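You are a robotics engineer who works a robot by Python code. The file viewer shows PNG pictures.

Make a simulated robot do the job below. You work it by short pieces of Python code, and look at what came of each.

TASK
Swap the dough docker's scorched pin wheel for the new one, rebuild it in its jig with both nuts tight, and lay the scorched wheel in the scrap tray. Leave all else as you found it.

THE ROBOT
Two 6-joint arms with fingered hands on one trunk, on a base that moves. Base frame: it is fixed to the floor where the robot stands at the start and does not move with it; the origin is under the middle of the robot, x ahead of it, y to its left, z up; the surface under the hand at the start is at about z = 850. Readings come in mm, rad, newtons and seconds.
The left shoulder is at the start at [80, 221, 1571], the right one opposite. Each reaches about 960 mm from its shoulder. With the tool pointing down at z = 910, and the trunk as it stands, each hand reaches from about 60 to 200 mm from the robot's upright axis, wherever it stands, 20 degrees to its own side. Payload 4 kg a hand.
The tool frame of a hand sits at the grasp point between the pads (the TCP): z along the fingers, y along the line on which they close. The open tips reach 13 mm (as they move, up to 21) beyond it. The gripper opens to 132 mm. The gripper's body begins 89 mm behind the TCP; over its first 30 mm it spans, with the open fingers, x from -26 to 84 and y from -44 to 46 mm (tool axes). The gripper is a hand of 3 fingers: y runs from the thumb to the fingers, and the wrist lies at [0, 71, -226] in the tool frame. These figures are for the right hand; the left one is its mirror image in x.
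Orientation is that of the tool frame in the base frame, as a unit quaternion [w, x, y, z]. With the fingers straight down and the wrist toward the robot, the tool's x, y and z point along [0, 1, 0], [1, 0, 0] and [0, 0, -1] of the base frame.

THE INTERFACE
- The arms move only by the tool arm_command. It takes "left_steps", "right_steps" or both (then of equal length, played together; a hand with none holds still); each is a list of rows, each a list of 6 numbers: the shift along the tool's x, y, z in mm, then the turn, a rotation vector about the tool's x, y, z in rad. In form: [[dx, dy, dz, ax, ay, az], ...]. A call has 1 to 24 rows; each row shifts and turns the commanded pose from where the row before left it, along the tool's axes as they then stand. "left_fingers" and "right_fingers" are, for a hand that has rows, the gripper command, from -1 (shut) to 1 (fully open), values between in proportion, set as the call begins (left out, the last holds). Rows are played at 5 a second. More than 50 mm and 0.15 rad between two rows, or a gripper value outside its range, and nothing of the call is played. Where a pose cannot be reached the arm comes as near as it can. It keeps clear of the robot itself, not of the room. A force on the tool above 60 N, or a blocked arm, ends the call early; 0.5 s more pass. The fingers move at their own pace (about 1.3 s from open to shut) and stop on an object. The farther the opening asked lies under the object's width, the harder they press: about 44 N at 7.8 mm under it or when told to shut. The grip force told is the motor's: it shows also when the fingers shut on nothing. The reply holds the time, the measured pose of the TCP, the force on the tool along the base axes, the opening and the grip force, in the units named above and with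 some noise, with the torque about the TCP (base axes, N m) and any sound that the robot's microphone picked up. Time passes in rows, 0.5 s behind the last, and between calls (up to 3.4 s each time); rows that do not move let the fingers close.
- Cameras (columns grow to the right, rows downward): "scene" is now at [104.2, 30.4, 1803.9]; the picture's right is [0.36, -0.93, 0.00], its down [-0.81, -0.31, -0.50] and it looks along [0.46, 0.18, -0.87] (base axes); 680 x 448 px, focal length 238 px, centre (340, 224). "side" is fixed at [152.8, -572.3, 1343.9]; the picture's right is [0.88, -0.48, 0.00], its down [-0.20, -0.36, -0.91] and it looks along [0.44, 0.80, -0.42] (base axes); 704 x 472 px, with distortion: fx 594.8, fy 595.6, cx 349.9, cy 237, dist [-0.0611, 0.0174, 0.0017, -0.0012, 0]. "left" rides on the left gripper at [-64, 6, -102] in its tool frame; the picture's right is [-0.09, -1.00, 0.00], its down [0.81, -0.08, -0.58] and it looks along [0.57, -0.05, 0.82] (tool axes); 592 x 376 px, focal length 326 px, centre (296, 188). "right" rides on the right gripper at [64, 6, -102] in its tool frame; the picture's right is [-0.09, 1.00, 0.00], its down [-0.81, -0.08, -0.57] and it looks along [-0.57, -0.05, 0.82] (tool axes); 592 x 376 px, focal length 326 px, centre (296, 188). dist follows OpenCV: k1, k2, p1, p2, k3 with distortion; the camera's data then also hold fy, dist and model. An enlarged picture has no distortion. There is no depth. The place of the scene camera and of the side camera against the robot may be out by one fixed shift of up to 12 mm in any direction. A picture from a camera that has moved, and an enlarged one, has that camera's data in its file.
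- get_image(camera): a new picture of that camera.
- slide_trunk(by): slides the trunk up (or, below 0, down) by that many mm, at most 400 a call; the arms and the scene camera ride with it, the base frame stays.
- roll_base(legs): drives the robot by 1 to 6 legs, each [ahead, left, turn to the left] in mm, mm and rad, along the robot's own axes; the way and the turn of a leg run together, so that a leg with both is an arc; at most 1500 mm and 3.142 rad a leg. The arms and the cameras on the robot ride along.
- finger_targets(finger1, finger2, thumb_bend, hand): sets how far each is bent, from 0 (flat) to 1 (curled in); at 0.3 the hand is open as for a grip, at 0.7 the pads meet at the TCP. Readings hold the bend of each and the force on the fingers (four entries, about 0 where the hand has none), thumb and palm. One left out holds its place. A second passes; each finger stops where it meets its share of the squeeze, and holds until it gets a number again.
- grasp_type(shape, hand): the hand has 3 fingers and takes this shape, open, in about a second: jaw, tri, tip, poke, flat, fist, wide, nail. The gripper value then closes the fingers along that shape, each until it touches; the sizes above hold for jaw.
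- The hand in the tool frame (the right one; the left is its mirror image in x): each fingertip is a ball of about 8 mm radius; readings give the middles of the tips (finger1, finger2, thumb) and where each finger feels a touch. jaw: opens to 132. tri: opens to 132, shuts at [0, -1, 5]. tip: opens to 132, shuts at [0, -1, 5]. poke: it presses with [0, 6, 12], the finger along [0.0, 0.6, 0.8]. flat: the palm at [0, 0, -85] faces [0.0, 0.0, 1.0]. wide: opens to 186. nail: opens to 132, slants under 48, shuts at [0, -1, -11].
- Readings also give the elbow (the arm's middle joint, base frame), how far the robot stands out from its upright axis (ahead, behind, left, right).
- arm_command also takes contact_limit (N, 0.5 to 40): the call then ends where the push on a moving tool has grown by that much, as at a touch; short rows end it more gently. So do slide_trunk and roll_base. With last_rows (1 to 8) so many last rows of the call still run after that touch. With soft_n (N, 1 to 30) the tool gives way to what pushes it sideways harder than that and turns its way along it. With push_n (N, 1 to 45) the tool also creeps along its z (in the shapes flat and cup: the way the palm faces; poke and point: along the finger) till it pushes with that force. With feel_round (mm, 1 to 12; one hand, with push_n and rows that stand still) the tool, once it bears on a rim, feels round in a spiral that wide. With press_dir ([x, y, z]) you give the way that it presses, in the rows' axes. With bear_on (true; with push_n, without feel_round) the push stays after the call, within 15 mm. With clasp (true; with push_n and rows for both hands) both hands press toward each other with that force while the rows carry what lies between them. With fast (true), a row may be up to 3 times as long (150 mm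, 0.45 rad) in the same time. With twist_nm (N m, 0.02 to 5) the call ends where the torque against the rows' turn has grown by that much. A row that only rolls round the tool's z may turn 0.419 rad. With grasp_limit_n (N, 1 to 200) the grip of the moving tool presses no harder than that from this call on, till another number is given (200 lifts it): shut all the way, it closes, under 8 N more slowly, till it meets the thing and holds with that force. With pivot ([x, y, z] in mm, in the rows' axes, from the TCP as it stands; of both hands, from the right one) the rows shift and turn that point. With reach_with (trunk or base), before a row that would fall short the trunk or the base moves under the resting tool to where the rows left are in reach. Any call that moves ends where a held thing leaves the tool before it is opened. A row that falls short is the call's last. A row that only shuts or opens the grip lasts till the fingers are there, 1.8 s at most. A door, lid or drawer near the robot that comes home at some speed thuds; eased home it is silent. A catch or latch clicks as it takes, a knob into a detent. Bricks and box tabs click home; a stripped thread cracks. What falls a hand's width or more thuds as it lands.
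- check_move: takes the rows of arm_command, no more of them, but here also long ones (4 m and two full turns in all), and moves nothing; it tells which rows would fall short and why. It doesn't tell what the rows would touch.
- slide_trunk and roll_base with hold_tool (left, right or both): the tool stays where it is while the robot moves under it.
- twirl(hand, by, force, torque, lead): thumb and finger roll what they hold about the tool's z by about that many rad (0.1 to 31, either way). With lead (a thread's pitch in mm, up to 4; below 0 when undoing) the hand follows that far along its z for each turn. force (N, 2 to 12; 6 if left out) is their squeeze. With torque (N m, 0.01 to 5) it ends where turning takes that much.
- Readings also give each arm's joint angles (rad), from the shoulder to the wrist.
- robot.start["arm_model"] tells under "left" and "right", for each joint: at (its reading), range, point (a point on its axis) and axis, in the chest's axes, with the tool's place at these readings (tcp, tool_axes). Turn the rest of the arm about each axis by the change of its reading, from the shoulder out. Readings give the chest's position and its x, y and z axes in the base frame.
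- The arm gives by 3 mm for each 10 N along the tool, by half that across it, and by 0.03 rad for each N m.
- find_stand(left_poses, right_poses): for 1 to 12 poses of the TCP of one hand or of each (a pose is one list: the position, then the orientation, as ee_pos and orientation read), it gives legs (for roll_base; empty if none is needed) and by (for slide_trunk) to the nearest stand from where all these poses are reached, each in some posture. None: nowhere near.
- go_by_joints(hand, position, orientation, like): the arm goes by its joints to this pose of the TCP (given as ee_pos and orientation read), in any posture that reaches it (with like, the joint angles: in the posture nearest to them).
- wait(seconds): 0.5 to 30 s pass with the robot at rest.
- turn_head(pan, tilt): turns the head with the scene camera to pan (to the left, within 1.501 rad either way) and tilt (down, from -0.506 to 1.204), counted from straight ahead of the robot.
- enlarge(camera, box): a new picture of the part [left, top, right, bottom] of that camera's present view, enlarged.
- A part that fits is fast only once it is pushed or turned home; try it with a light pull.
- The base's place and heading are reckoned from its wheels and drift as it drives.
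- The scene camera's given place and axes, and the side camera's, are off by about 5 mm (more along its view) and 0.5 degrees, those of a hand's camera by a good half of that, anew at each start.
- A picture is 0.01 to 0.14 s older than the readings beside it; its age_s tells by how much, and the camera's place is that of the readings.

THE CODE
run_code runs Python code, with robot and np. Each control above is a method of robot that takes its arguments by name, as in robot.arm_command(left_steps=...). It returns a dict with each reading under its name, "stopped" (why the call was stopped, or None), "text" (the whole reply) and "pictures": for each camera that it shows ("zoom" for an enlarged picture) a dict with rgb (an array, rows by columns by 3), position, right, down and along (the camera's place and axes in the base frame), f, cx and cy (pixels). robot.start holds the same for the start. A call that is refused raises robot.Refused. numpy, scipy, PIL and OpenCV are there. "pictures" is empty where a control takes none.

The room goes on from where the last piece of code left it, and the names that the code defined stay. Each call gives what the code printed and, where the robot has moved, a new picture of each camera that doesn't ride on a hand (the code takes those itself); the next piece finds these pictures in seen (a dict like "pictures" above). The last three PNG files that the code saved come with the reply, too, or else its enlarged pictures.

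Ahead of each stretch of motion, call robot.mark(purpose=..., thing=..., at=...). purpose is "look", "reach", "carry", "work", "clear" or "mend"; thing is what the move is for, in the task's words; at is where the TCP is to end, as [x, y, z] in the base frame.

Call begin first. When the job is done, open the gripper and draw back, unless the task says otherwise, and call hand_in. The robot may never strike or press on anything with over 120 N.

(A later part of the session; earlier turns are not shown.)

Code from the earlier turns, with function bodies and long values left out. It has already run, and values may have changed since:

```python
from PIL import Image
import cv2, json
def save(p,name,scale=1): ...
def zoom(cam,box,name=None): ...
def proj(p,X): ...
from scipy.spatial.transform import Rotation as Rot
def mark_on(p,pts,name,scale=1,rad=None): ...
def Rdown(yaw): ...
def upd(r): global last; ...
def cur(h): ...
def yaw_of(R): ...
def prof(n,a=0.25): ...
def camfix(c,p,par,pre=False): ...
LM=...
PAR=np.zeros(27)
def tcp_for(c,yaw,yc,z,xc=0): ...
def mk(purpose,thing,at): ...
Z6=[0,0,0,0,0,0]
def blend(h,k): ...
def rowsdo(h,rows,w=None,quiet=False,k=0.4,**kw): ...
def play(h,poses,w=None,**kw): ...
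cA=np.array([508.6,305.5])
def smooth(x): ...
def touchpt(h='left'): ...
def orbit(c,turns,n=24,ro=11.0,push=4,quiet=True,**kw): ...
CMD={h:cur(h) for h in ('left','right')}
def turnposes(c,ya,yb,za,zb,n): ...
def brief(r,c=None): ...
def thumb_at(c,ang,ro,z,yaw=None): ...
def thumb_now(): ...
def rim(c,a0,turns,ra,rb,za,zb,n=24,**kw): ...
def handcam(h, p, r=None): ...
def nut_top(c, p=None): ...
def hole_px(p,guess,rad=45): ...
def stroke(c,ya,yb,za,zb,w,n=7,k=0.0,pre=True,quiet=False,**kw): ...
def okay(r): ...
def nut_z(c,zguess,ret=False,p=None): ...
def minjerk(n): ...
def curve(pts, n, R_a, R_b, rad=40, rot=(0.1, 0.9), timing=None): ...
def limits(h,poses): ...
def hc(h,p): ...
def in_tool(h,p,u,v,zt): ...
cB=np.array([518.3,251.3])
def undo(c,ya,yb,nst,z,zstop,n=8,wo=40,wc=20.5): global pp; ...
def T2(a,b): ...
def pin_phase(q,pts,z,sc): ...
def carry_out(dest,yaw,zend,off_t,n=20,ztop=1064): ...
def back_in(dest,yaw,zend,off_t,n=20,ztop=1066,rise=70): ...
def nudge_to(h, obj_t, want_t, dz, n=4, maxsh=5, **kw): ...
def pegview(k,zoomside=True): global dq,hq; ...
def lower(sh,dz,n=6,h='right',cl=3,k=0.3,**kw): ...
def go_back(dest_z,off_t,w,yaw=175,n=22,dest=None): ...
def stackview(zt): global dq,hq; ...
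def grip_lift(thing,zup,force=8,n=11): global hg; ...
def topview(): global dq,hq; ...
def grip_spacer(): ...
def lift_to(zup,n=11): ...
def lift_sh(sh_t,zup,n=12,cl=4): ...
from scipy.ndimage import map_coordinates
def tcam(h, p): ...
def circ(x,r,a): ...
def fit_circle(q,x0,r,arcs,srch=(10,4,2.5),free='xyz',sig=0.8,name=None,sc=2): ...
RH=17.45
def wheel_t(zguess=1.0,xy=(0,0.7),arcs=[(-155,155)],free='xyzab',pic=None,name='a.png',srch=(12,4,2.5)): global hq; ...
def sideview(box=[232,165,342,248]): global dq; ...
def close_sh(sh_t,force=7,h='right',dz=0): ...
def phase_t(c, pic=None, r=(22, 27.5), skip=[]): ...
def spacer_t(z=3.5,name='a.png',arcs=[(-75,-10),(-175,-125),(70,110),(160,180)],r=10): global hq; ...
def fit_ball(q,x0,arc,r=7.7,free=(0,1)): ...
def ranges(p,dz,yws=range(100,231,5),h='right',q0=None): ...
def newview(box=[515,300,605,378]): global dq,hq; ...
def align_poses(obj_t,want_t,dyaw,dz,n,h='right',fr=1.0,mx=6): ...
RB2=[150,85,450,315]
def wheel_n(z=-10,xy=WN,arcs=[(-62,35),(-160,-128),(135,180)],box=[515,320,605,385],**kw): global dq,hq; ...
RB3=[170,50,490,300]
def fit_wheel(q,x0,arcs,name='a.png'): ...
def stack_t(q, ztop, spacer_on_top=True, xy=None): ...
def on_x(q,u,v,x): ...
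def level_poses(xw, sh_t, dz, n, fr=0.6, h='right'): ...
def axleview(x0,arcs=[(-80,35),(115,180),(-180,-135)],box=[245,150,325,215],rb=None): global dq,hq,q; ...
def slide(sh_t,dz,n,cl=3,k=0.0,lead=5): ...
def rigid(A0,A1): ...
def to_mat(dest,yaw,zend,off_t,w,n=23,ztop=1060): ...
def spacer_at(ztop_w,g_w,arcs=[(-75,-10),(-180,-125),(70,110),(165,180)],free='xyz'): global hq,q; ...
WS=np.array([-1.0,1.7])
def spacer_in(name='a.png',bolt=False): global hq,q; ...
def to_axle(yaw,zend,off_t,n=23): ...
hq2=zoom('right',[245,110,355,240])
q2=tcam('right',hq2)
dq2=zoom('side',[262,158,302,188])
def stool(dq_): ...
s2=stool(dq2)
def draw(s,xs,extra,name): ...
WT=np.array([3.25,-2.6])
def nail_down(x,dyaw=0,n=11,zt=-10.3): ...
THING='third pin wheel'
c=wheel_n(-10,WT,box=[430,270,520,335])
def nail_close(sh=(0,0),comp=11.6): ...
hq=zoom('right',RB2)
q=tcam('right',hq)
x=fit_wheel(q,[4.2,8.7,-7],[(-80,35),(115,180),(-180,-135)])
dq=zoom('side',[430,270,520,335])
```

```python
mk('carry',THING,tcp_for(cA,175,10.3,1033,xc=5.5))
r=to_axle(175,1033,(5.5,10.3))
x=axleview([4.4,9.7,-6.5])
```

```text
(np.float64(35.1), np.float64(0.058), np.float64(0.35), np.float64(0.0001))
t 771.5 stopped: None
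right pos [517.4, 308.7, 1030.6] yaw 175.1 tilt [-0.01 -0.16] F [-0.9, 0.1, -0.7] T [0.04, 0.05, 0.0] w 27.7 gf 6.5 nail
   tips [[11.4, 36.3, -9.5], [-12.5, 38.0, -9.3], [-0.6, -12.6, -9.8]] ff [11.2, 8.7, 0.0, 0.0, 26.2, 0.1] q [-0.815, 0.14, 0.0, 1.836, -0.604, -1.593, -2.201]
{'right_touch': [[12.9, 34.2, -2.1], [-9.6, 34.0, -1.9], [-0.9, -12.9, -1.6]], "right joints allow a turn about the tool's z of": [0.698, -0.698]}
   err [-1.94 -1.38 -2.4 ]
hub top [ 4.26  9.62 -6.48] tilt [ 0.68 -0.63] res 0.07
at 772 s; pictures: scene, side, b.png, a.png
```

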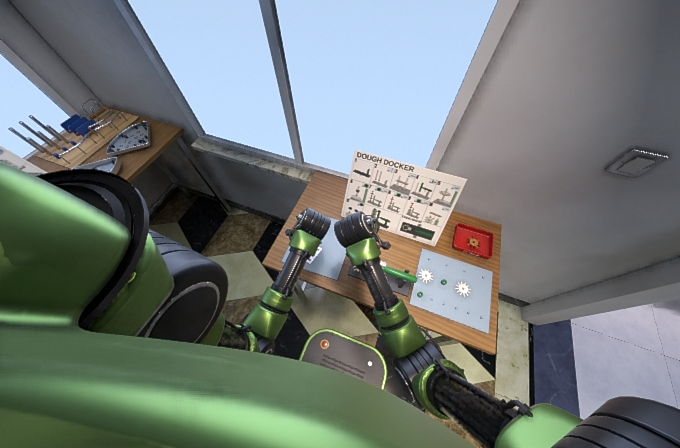

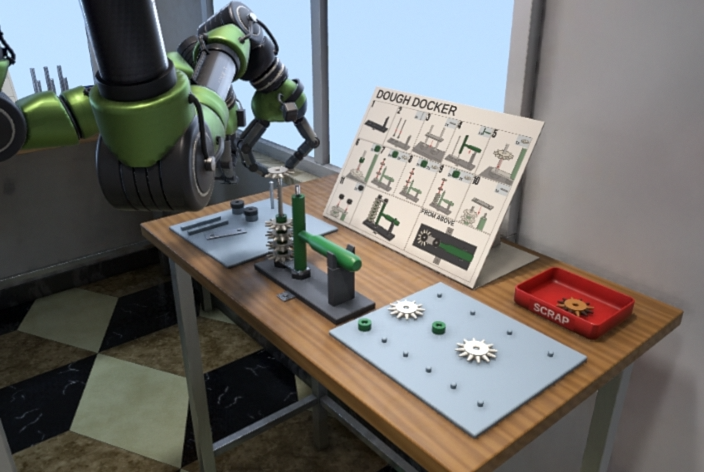

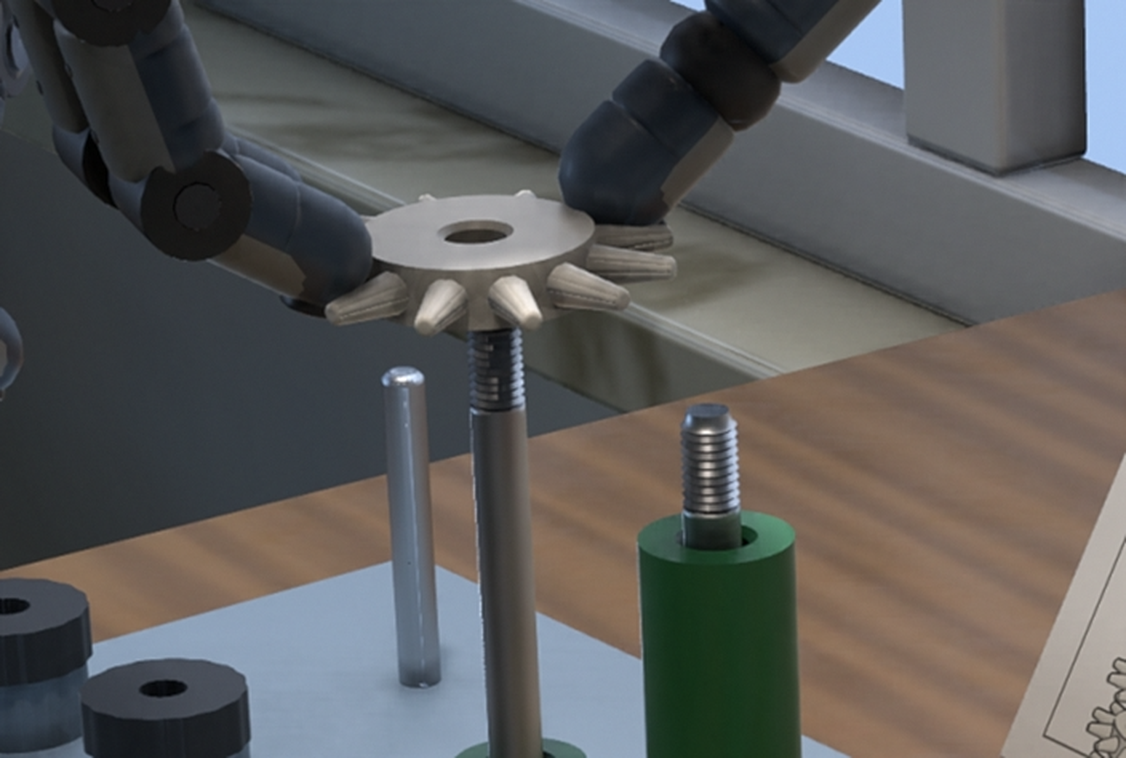

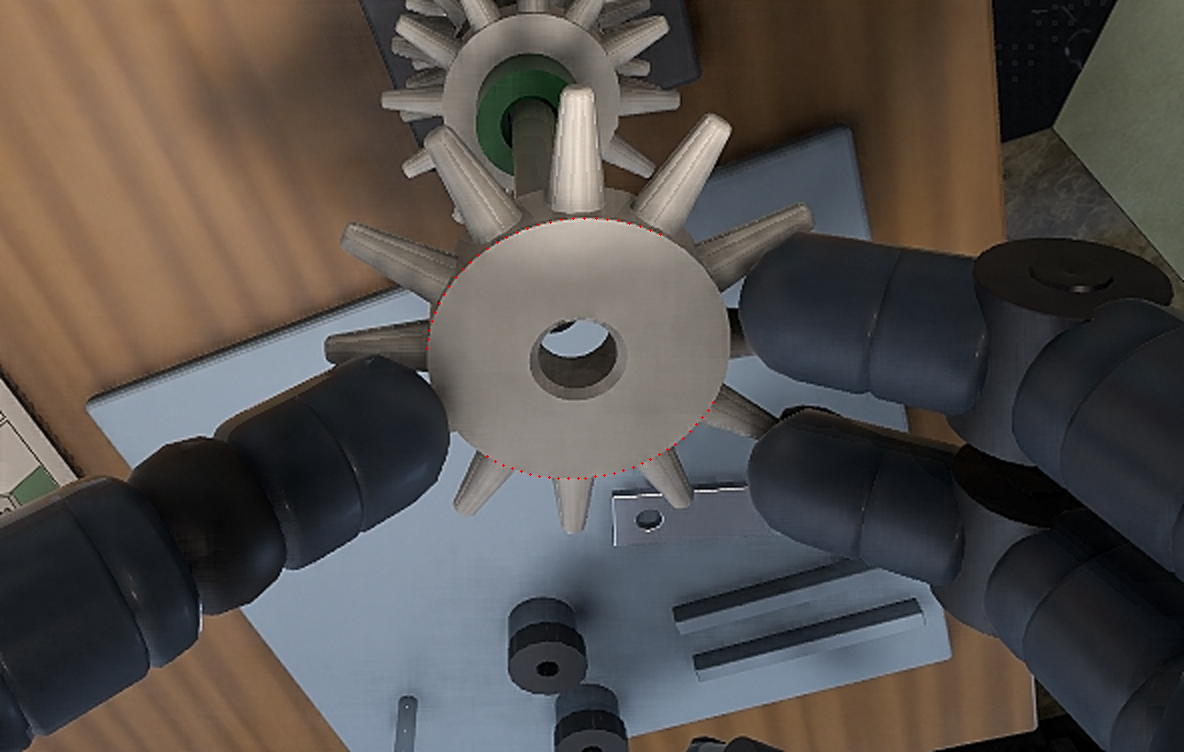

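```python
def stool(dq_,h='right'):
    p,R_=cur(h);s=camfix('side',dq_,PAR);o=dict(s);o.update(position=R_.T@(np.array(s['position'])-p),right=R_.T@s['right'],down=R_.T@s['down'],along=R_.T@s['along']);return o
def overlay(s,circs,name,gain=1.5,sc=2):
    a=np.radians(np.arange(0,360,5))
    im=cv2.resize(s['rgb'].astype(np.uint8),None,fx=sc,fy=sc,interpolation=cv2.INTER_CUBIC).astype(float)
    im=np.clip(255*(im/255)**(1/gain),0,255).astype(np.uint8).copy()
    for x_,r_,c_ in circs:
        for u,v in proj(s,circ(np.r_[x_,0,0][:5],r_,a)): cv2.circle(im,(int(u*sc),int(v*sc)),1,c_,-1)
    Image.fromarray(im).save(name)
def boltview(xp,rtop,xb,hbox,arcs=[(-180,60)],sbox=[260,158,304,200],new=True,tipz=None):
    # held part xp (tool frame, from the hand camera); guess xb of the bolt's x; side camera tied to the part
    global hq2,dq2,q2,s2
    if new: hq2=zoom('right',hbox);dq2=zoom('side',sbox)
    q2=tcam('right',hq2);s2=stool(dq2)
    xo,e=fit_circle(s2,xp,rtop,arcs,free='yz',srch=(16,8,4,2.5));s2['position']=s2['position']-(xo[:3]-xp[:3]);print('side shift',xo[:3]-xp[:3],'%.2f'%e)
    p,R_=cur('right');g=R_.T@(np.r_[509.1,306.3,1009.2]-p)+[-1.35,-0.8,-1]-(xo[:3]-xp[:3])*[0,1,1]*0.5;g[0]=xb
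    # the shank's two edges just under the thread, and the thread's foot
    gg=cv2.GaussianBlur(np.log(s2['rgb'].astype(np.float32)+12),(0,0),0.8);best=None
    def sm(P): return np.stack([map_coordinates(gg[...,k],[P[:,1]-.5,P[:,0]-.5],order=1,mode='nearest') for k in range(3)],-1)
    dn=R_.T@np.array([0,0,-1.]);side=np.cross(dn,g-s2['position']);side/=np.linalg.norm(side);sc=[];ys=np.arange(-5,5,0.05)
    for dy in ys:
        s=0
        for sg in (-1,1):
            P=g+[0,dy,0]+np.arange(3,10,0.5)[:,None]*dn
            s+=np.minimum(np.linalg.norm(sm(proj(s2,P+sg*side*4.2))-sm(proj(s2,P+sg*side*3.8)),axis=1),0.5).mean()
        sc.append(s)
    g[1]+=ys[np.argmax(sc)];fr=np.cross(side,dn);fr*=np.sign(fr@(s2['position']-g));sc=[];zs=np.arange(-5,5,0.05)
    for dz in zs:
        an=np.radians(np.arange(-60,61,10));P=g+dz*dn+4*(np.cos(an)[:,None]*fr+np.sin(an)[:,None]*side)
        sc.append(sum((sm(proj(s2,P+t*dn))-sm(proj(s2,P-t*0.5*dn))).mean() for t in (0.3,0.6,1.0,1.5)))
    g=g+zs[np.argmax(sc)]*dn;tip=g-16.2*dn;print('thread foot',g,'tip',tip)
    cs=[(xp,rtop,(255,0,0)),(g,4,(0,255,255)),(tip,2.85,(255,255,0)),(tip+2.6*dn,4,(0,255,0))]
    overlay(q2,cs,'a.png');overlay(s2,cs,'b.png');return tip
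tip=boltview(x,RH,4.3,[285,125,365,195],arcs=[(-100,60),(130,180),(-180,-130)])
print(stack_t(q,955.0))
```

```text
side shift [ 0.    0.44 -0.86] 0.37
thread foot [ 4.3   7.35 20.24] tip [4.35 7.34 4.04]
stack top [ 0.39 10.06 75.61] res 0.42
[ 0.39 10.06 75.61]
at 774 s; pictures: a.png, b.png
```

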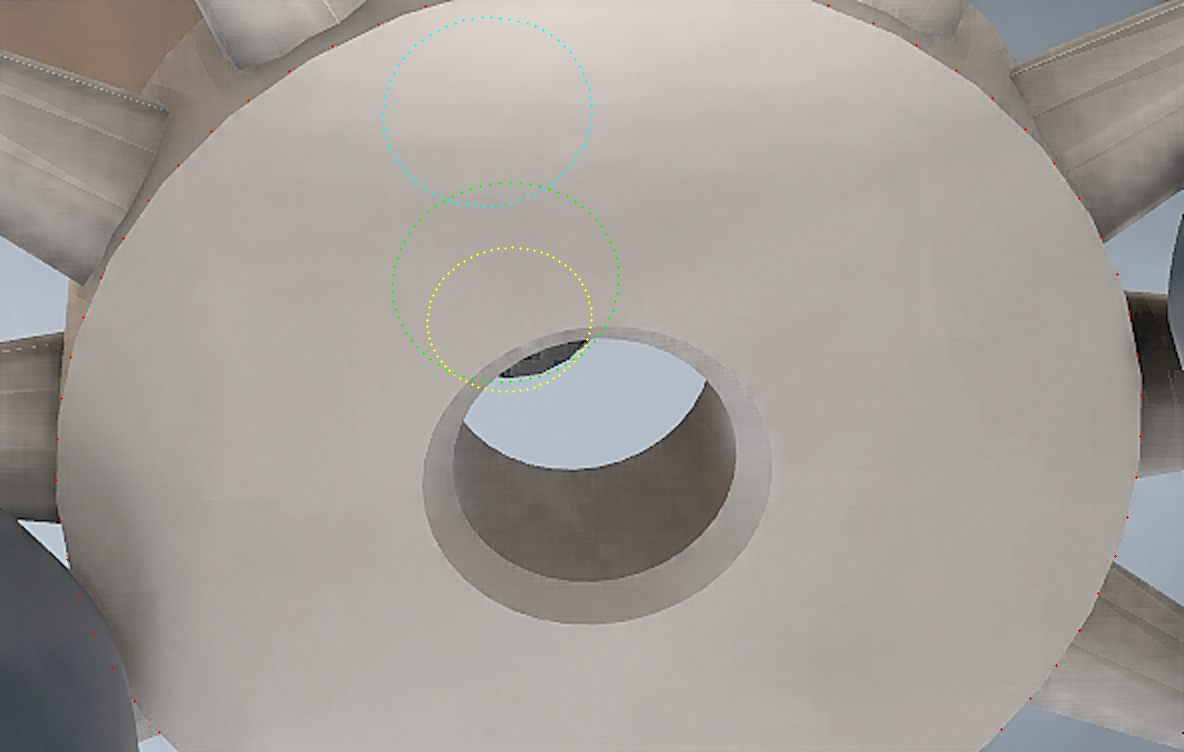

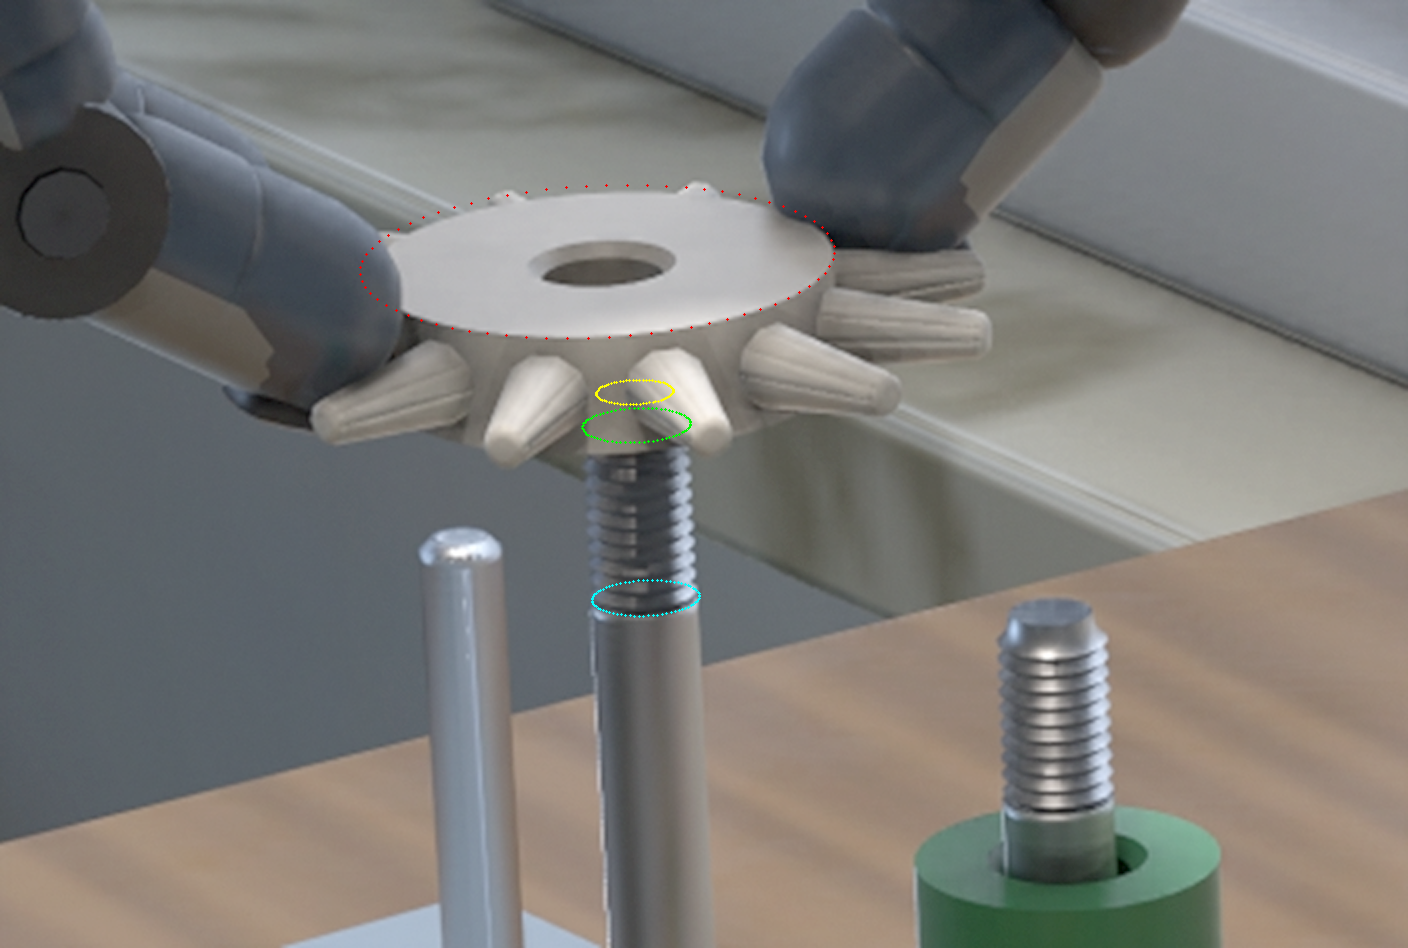

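```python
def put_on(sh_t,dz,n=15,cl=3,lean=None,piv=None):
    p0,R_=CMD['right'];sh=R_@np.r_[sh_t[:2],0];sh[2]=0;assert np.linalg.norm(sh)<5
    if lean is None: poses=[(p0+sh*0.55+[0,0,-0.2],R_),(p0+sh+[0,0,-0.6],R_)]
    else: poses=level_poses(lean,sh_t,-0.6,3,fr=1.0)
    pe,Re=poses[-1]
    poses+=[(pe+[0,0,(dz+0.6)*x],Re) for x in prof(n,0.3)]
    return play('right',poses,k=0.0,contact_limit=cl)
mk('carry',THING,CMD['right'][0]+[2,0,-73])
r=put_on((0.3,-2.2),-72.8,n=17)
x=axleview([4.4,9.7,-6.5],box=[240,185,330,260])
```

```text
t 778.3 stopped: None
right pos [520.9, 309.6, 956.7] yaw 175.1 tilt [-0.01 -0.16] F [-0.1, 1.0, 1.3] T [-0.05, 0.02, 0.01] w 27.7 gf 6.9 nail
   tips [[11.4, 36.3, -9.5], [-12.5, 38.0, -9.3], [-0.6, -12.6, -9.8]] ff [11.9, 9.0, 0.1, 0.0, 27.9, 0.0] q [-0.81, 0.108, 0.0, 1.658, -0.609, -1.417, -2.084]
{'right_touch': [[12.1, 33.3, -2.3], [-10.0, 35.5, -2.3], [-1.0, -13.3, -3.4]], "right joints allow a turn about the tool's z of": [0.524, -0.698]}
   err [ 0.17  0.56 -2.54]
hub top [ 4.29  9.64 -6.56] tilt [ 0.82 -0.42] res 0.10
at 778 s; pictures: scene, side, b.png, a.png
```

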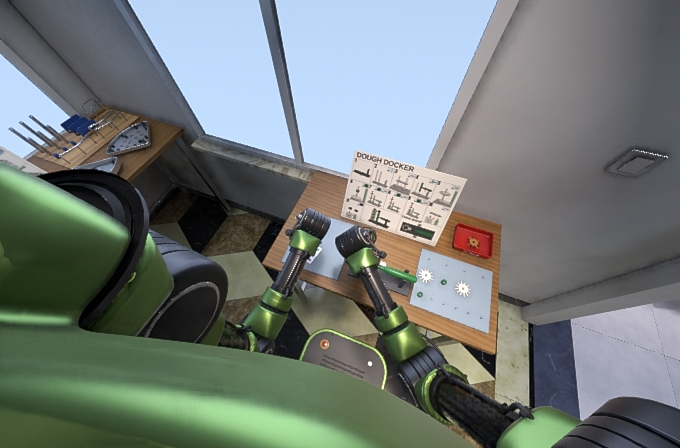

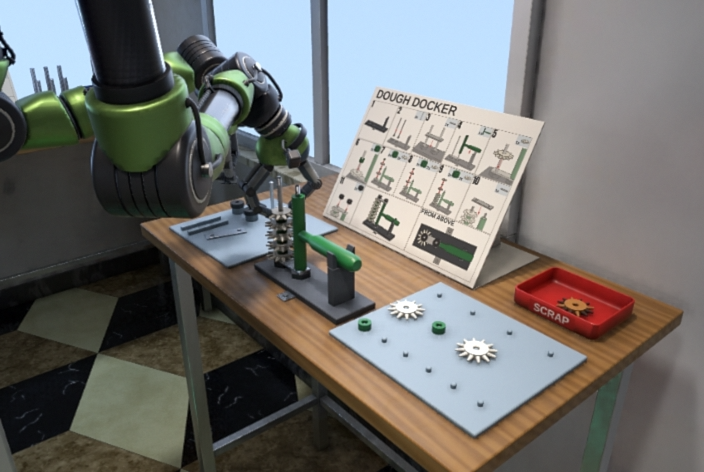

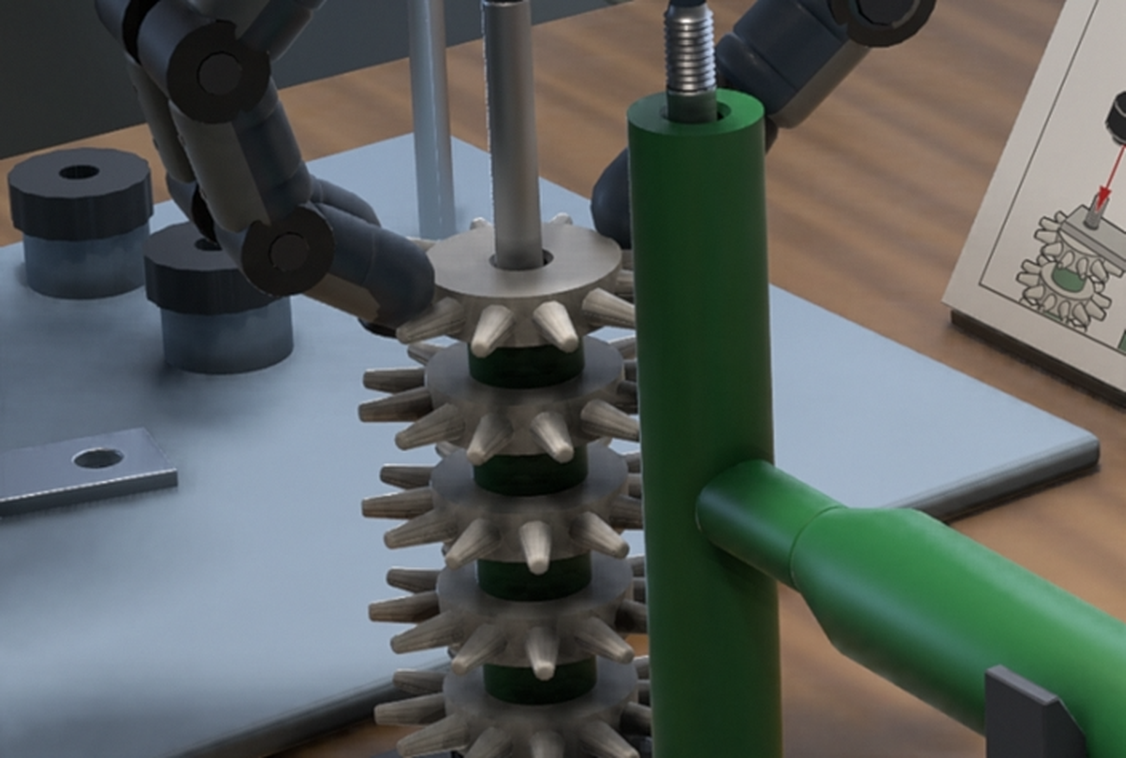

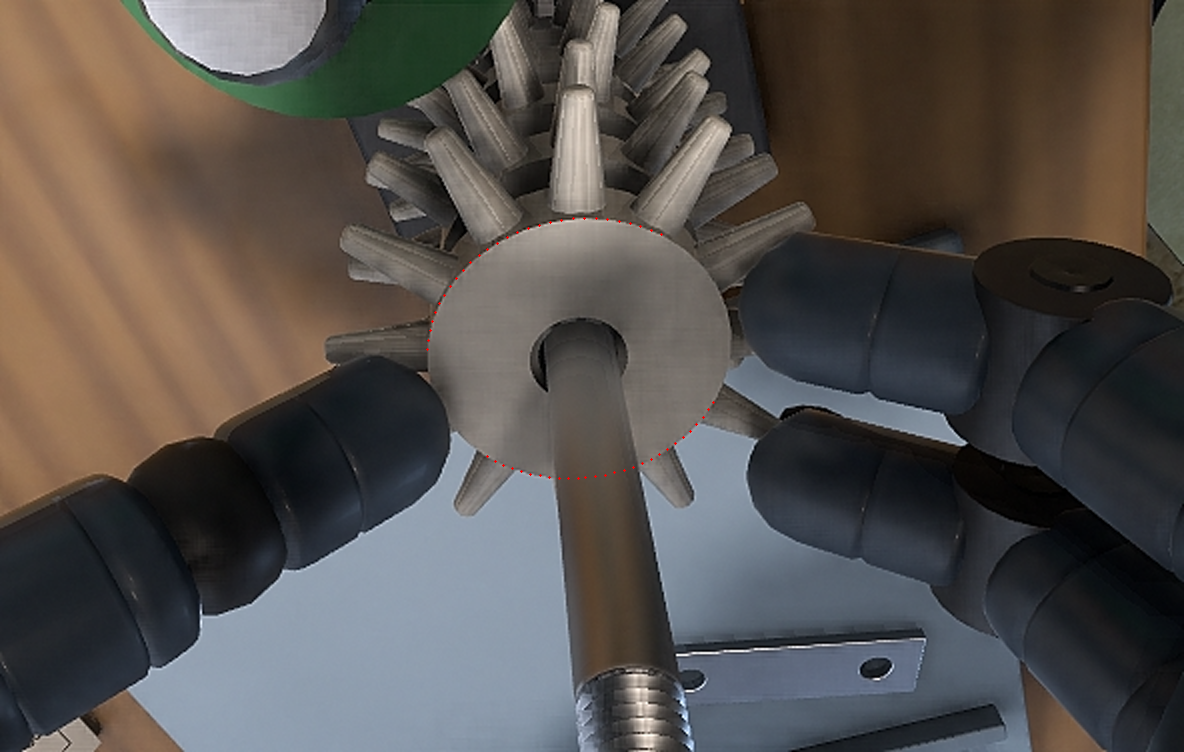

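```python
def nail_release(up=12):
    p0,R_=CMD['right'];y=R_[:,1].copy();y[2]=0
    poses=[(p0+y*a_+[0,0,b_],R_) for a_,b_ in [(0.05,0),(1.0,0),(3.0,0.3),(4.8,1.5),(5.5,4),(5.5,8),(5.5,up)]]
    mk('clear',THING,poses[-1][0])
    return play('right',poses,w=57,k=0.2,grasp_limit_n=2)
r=nail_release()
hq=zoom('right',RB3);save(hq,'a.png',2);sideview([240,185,330,260])
```

```text
t 780.9 stopped: None
right pos [514.0, 309.4, 967.9] yaw 175.1 tilt [-0.01 -0.16] F [-0.6, 0.2, -0.1] T [-0.01, -0.01, 0.03] w 57.5 gf 0.1 nail
   tips [[11.0, 35.7, -3.0], [-11.8, 36.0, -4.8], [-0.5, -36.6, -5.6]] ff [0.0, 0.0, 0.0, 0.0, 0.0, 0.0] q [-0.822, 0.101, 0.0, 1.696, -0.611, -1.45, -2.093]
{"right joints allow a turn about the tool's z of": [0.524, -0.698]}
   err [-1.25 -0.12 -3.34]
at 781 s; pictures: scene, side, a.png, b.png
```

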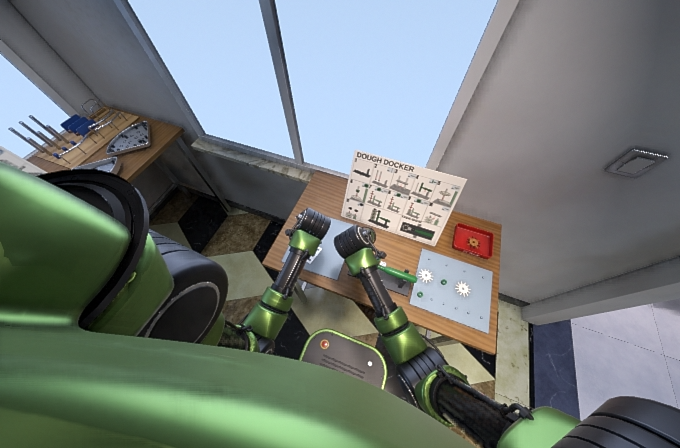

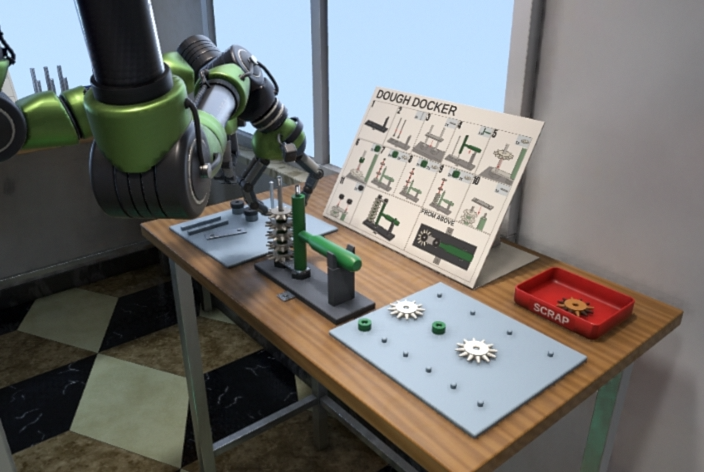

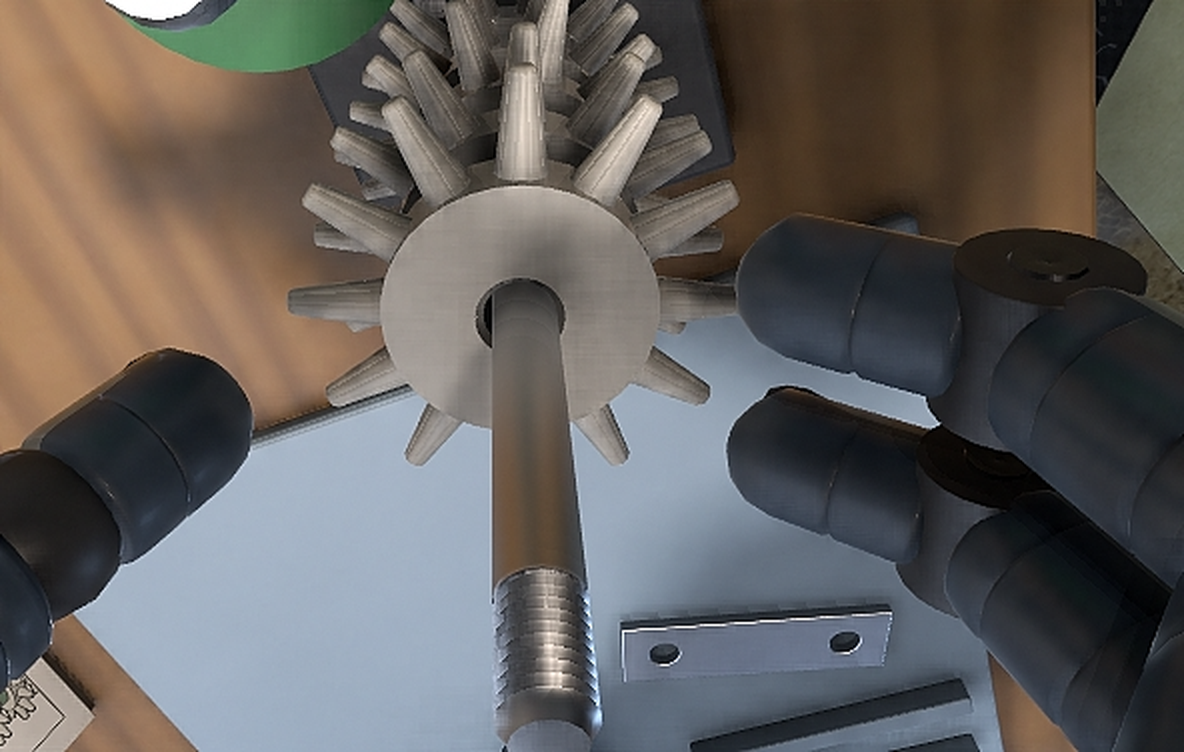

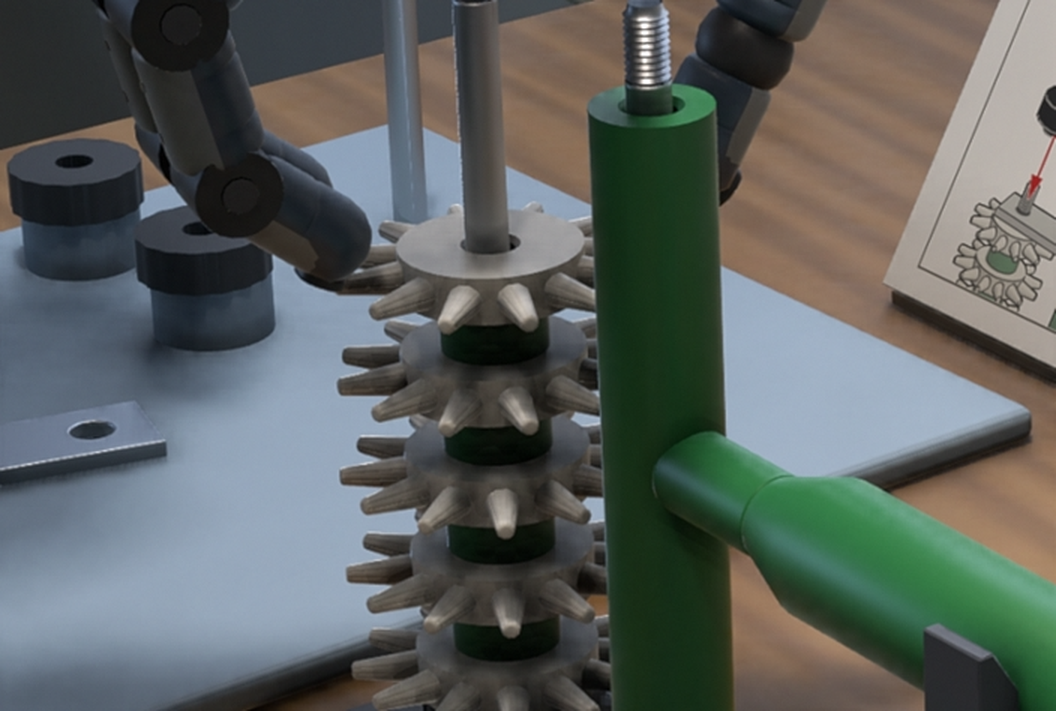

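```python
d1=zoom('side',[290,215,400,340]);d2=zoom('scene',[350,245,440,305]);
p0,R_=CMD['right'];pe=tcp_for([532.5,58.8],160,2.2,900);ztop=1060
mid=np.r_[p0[:2]+(pe[:2]-p0[:2])*(135/np.linalg.norm(pe[:2]-p0[:2])),ztop]
poses=curve([p0,np.r_[p0[:2],ztop+4],mid,np.r_[pe[:2],985],pe],23,R_,Rdown(160),rad=[(20,40),(50,80),(90,60)],rot=(0.27,0.9))
print(np.round([p_ for p_,_ in poses[10:]]))
u=np.array([np.cos(np.radians(280.3)),np.sin(np.radians(280.3))])
pts=[np.r_[cB+u*s_,z_] for s_ in (60,100,120,140,160) for z_ in (930,945)]
mark_on(camfix('side',d1,PAR),pts,'b.png',1.5);mark_on(camfix('scene',d2,PAR),pts,'a.png',1.5)
```

```text
[[ 524.  194. 1057.]
 [ 526.  165. 1048.]
 [ 528.  137. 1034.]
 [ 530.  111. 1019.]
 [ 532.   90. 1001.]
 [ 533.   74.  981.]
 [ 534.   64.  960.]
 [ 534.   59.  941.]
 [ 535.   58.  926.]
 [ 535.   58.  914.]
 [ 535.   58.  906.]
 [ 535.   58.  901.]
 [ 535.   58.  900.]]
at 783 s; pictures: b.png, a.png
```

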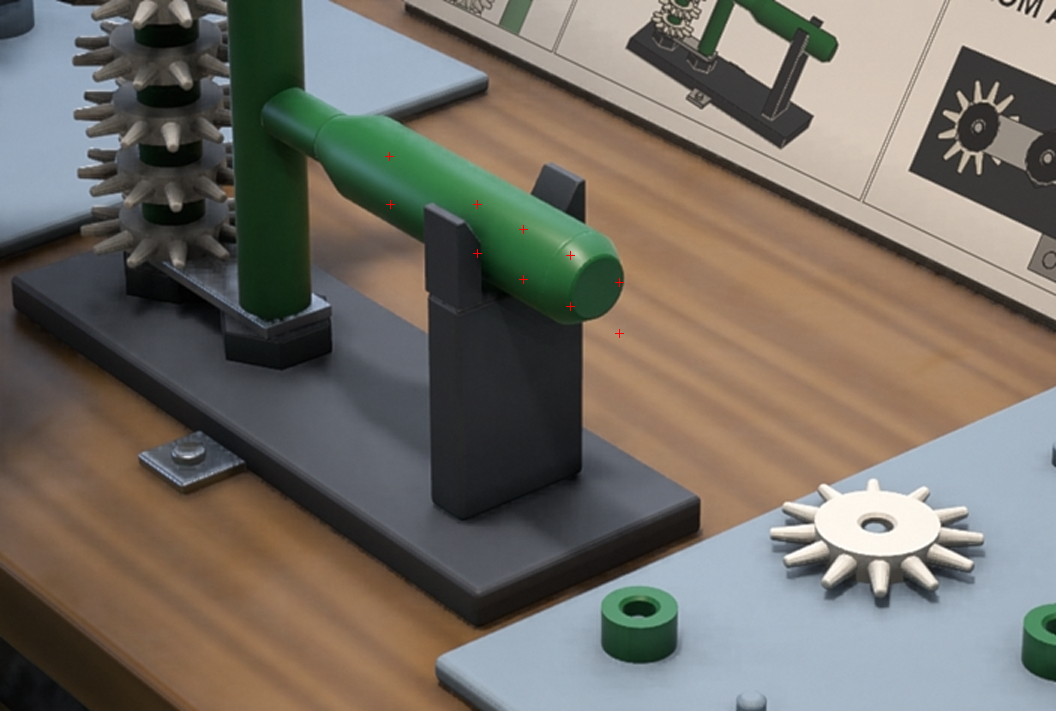

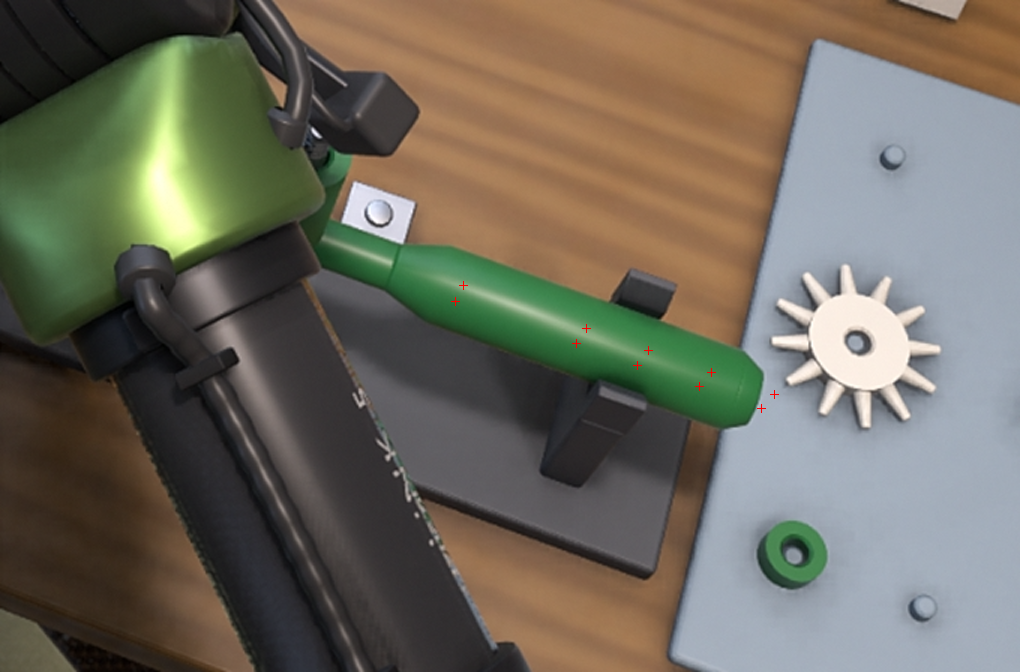

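```python
THING='second spacer'
mk('reach',THING,tcp_for([532.5,58.8],160,2.2,900))
r=to_mat([532.5,58.8],160,900,(0,2.2),57)
r=upd(robot.grasp_type(shape='jaw',hand='right'))
cS=spacer_at(869.5,[532.5,58.8],arcs=[(-180,180)])
```

```text
(np.float64(31.4), np.float64(0.031), np.float64(0.35), np.float64(0.0))
t 788.5 stopped: None
right pos [536.8, 57.9, 897.5] yaw 160.0 tilt [ 0.13 -0.19] F [0.0, -0.6, 0.3] T [-0.03, -0.02, -0.04] w 57.5 gf 0.1 nail
   tips [[11.0, 35.7, -3.0], [-11.8, 36.0, -4.8], [-0.5, -36.6, -5.6]] ff [0.1, 0.0, 0.0, 0.1, 0.0, 0.1] q [-0.262, -0.274, 0.0, 1.873, -0.534, -1.124, -2.238]
{"right joints allow a turn about the tool's z of": [1.396, -0.524]}
   err [ 2.23 -0.15 -2.5 ]
spacer top [-1.91  2.75 27.65] res 0.08 guess [-0.48  3.85 26.89]
at 790 s; pictures: scene, side, a.png
```

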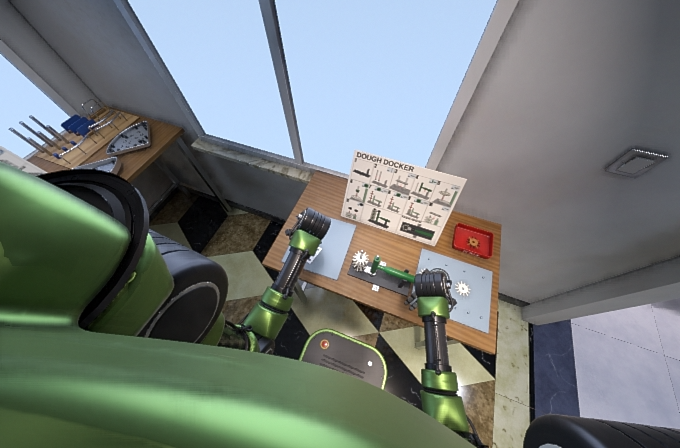

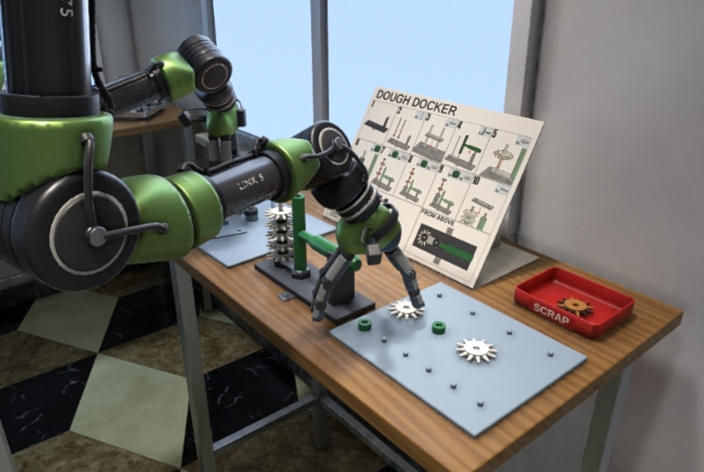

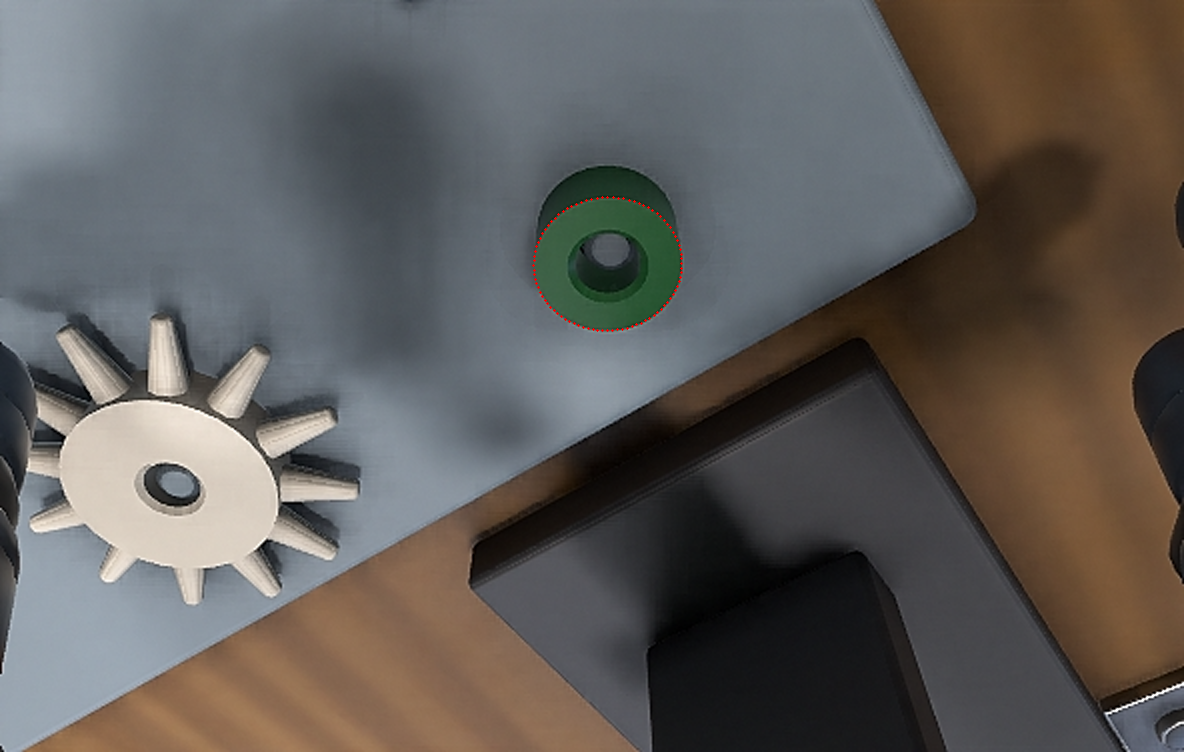

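```python
def wheel_world(k,pic=None,z=866.5):
    # a wheel on the mat: its centre and the heading of its pins
    q_=tcam('right',hq if pic is None else pic);p,R_=cur('right');g=R_.T@(np.r_[LM[k][:2],z]-p)+[-1.35,-0.8,-0.5]
    x_,e=fit_circle(q_,g,RH,[(-180,180)],free='xy',srch=(14,6,3));x_,e=fit_circle(q_,x_,RH,[(-180,180)],free='xyz',srch=(3,2))
    ph=phase_t(x_[:3],hq if pic is None else pic);cw=p+R_@(x_[:3]+[1.35,0.8,0]);print(k,cw,'res %.2f'%e,'phase',ph,'pins along',(yaw_of(R_)-ph[0])%30);return cw,(yaw_of(R_)-ph[0])%30
hw=zoom('right',[100,150,340,330]);W6w=wheel_world('w1',hw)
def spacer_down(cS,n=8):
    poses=align_poses(cS,WS,0,-(cS[2]-2.9),n,fr=0.7);p0,R_=CMD['right'];poses=[(p0+[0,0,-0.3],R_)]+poses
    mk('reach',THING,poses[-1][0]);return play('right',poses,w=28,k=0.0,grasp_limit_n=200,contact_limit=4)
r=spacer_down(cS)
c=spacer_at(869.5,[532.5,58.8],arcs=[(-180,180)])
```

```text
w1 [615.04  68.52 865.7 ] res 0.11 phase (np.float64(12.0), np.float32(2.3)) pins along 28.049961937992833
shift [-0.68  1.21  0.  ] turn 0 dz -24.754923646002716
t 795.5 stopped: None
right pos [535.0, 59.1, 873.6] yaw 160.0 tilt [ 0.13 -0.19] F [-0.4, -0.5, 0.3] T [0.04, 0.04, 0.0] w 26.4 gf 0.0 jaw
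   tips [[11.2, 21.9, 5.5], [-12.3, 21.8, 4.8], [0.1, -23.0, 3.8]] ff [0.0, 0.0, 0.0, 0.0, 0.0, 0.0] q [-0.269, -0.269, 0.0, 1.796, -0.557, -1.066, -2.189]
{"right joints allow a turn about the tool's z of": [1.571, -0.524]}
   err [ 0.21 -0.1  -0.65]
spacer top [-0.94  0.75  2.61] res 0.09 guess [0.13 1.76 3.1 ]
at 796 s; pictures: scene, side, a.png
```

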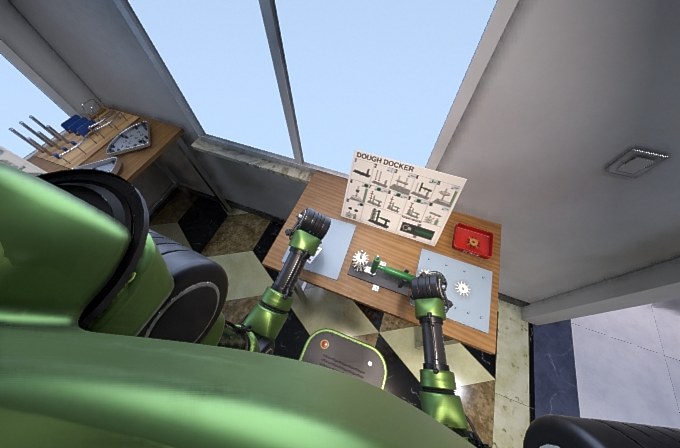

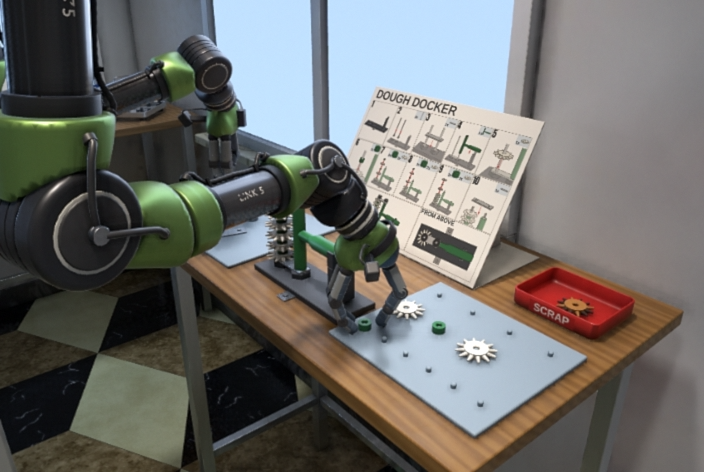

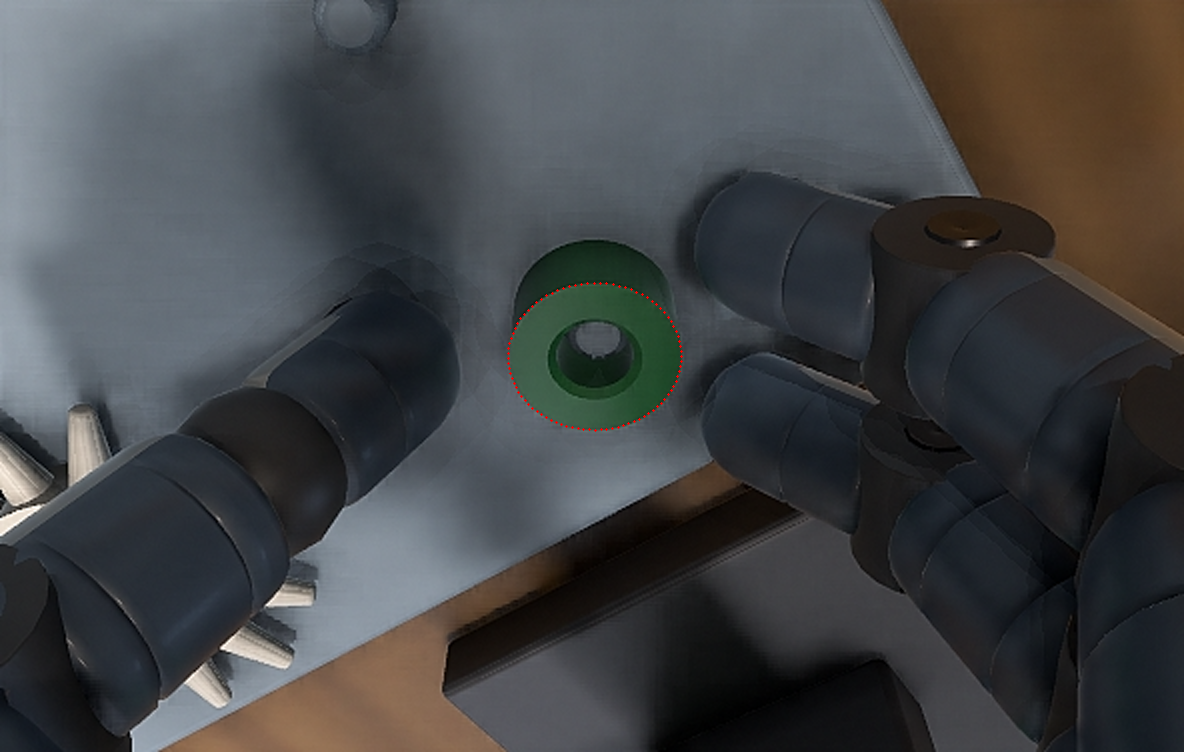

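```python
grip_spacer();xs=spacer_in()
def to_axle(yaw,zend,off_t,n=23,rise=60):
    poses=back_in(cA,yaw,zend,off_t,n=n,rise=rise);poses+=[poses[-1]]
    lim=limits('right',poses);print(lim);assert lim[0]<50 and lim[2]>0.05 and lim[3]<0.005
    return play('right',poses,k=0.4)
off=(xs[0]+1.35,xs[1]+1.3)
mk('carry',THING,tcp_for(cA,168,off[1],1046,xc=off[0]))
r=to_axle(168,1046,off,rise=100)
xs=spacer_in(bolt=True);xs=np.r_[xs,0,0]
tip=boltview(xs,5.6,xs[0],[245,90,355,220],arcs=[(-180,60)])
```

```text
t 799.2 stopped: None
right pos [535.0, 59.0, 873.5] yaw 160.0 tilt [ 0.13 -0.19] F [0.0, 0.0, -0.8] T [-0.01, 0.02, 0.0] w 9.5 gf 7.0 jaw
   tips [[12.3, 12.8, 4.9], [-11.8, 14.3, 4.4], [0.3, -12.2, 3.8]] ff [3.9, 2.8, 0.0, 0.1, 7.0, 0.0] q [-0.269, -0.269, 0.0, 1.796, -0.557, -1.066, -2.189]
{'left_mean force': [0.0, -0.09, 0.24], 'right_mean force': [0.11, -0.01, 0.01], 'right_touch': [[7.3, 8.1, 4.8], [-6.9, 9.8, 4.5], [-0.2, -5.8, 4.2]], "right joints allow a turn about the tool's z of": [1.571, -0.524]}
   err [ 0.21 -0.2  -0.75]
spacer in hand [-1.53  2.09  2.7 ] [-1.67  2.08  2.93] res 0.15 0.14
(np.float64(28.5), np.float64(0.015), np.float64(0.27), np.float64(0.0001))
t 804.3 stopped: None
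right pos [510.7, 306.3, 1046.5] yaw 168.1 tilt [ 0.16 -0.02] F [0.2, 0.4, -0.6] T [0.0, 0.0, 0.03] w 9.7 gf 7.2 jaw
   tips [[12.2, 13.2, 5.0], [-11.8, 14.3, 4.4], [0.3, -12.2, 3.8]] ff [3.9, 4.3, 0.1, 0.0, 7.5, 0.1] q [-0.833, 0.154, 0.0, 1.864, -0.658, -1.7, -2.117]
{'right_touch': [[7.0, 8.1, 4.5], [-7.0, 9.8, 5.3], [-0.5, -5.6, 4.0]], "right joints allow a turn about the tool's z of": [0.524, -0.873]}
   err [-1.18  1.68  0.5 ]
spacer in hand [-1.57  1.87  2.7 ] [-1.21  1.89  2.05] res 0.17 0.10
side shift [0.   0.79 1.36] 0.30
thread foot [-1.57 -0.23 35.02] tip [-1.58 -0.27 18.82]
at 805 s; pictures: scene, side, a.png, b.png
```

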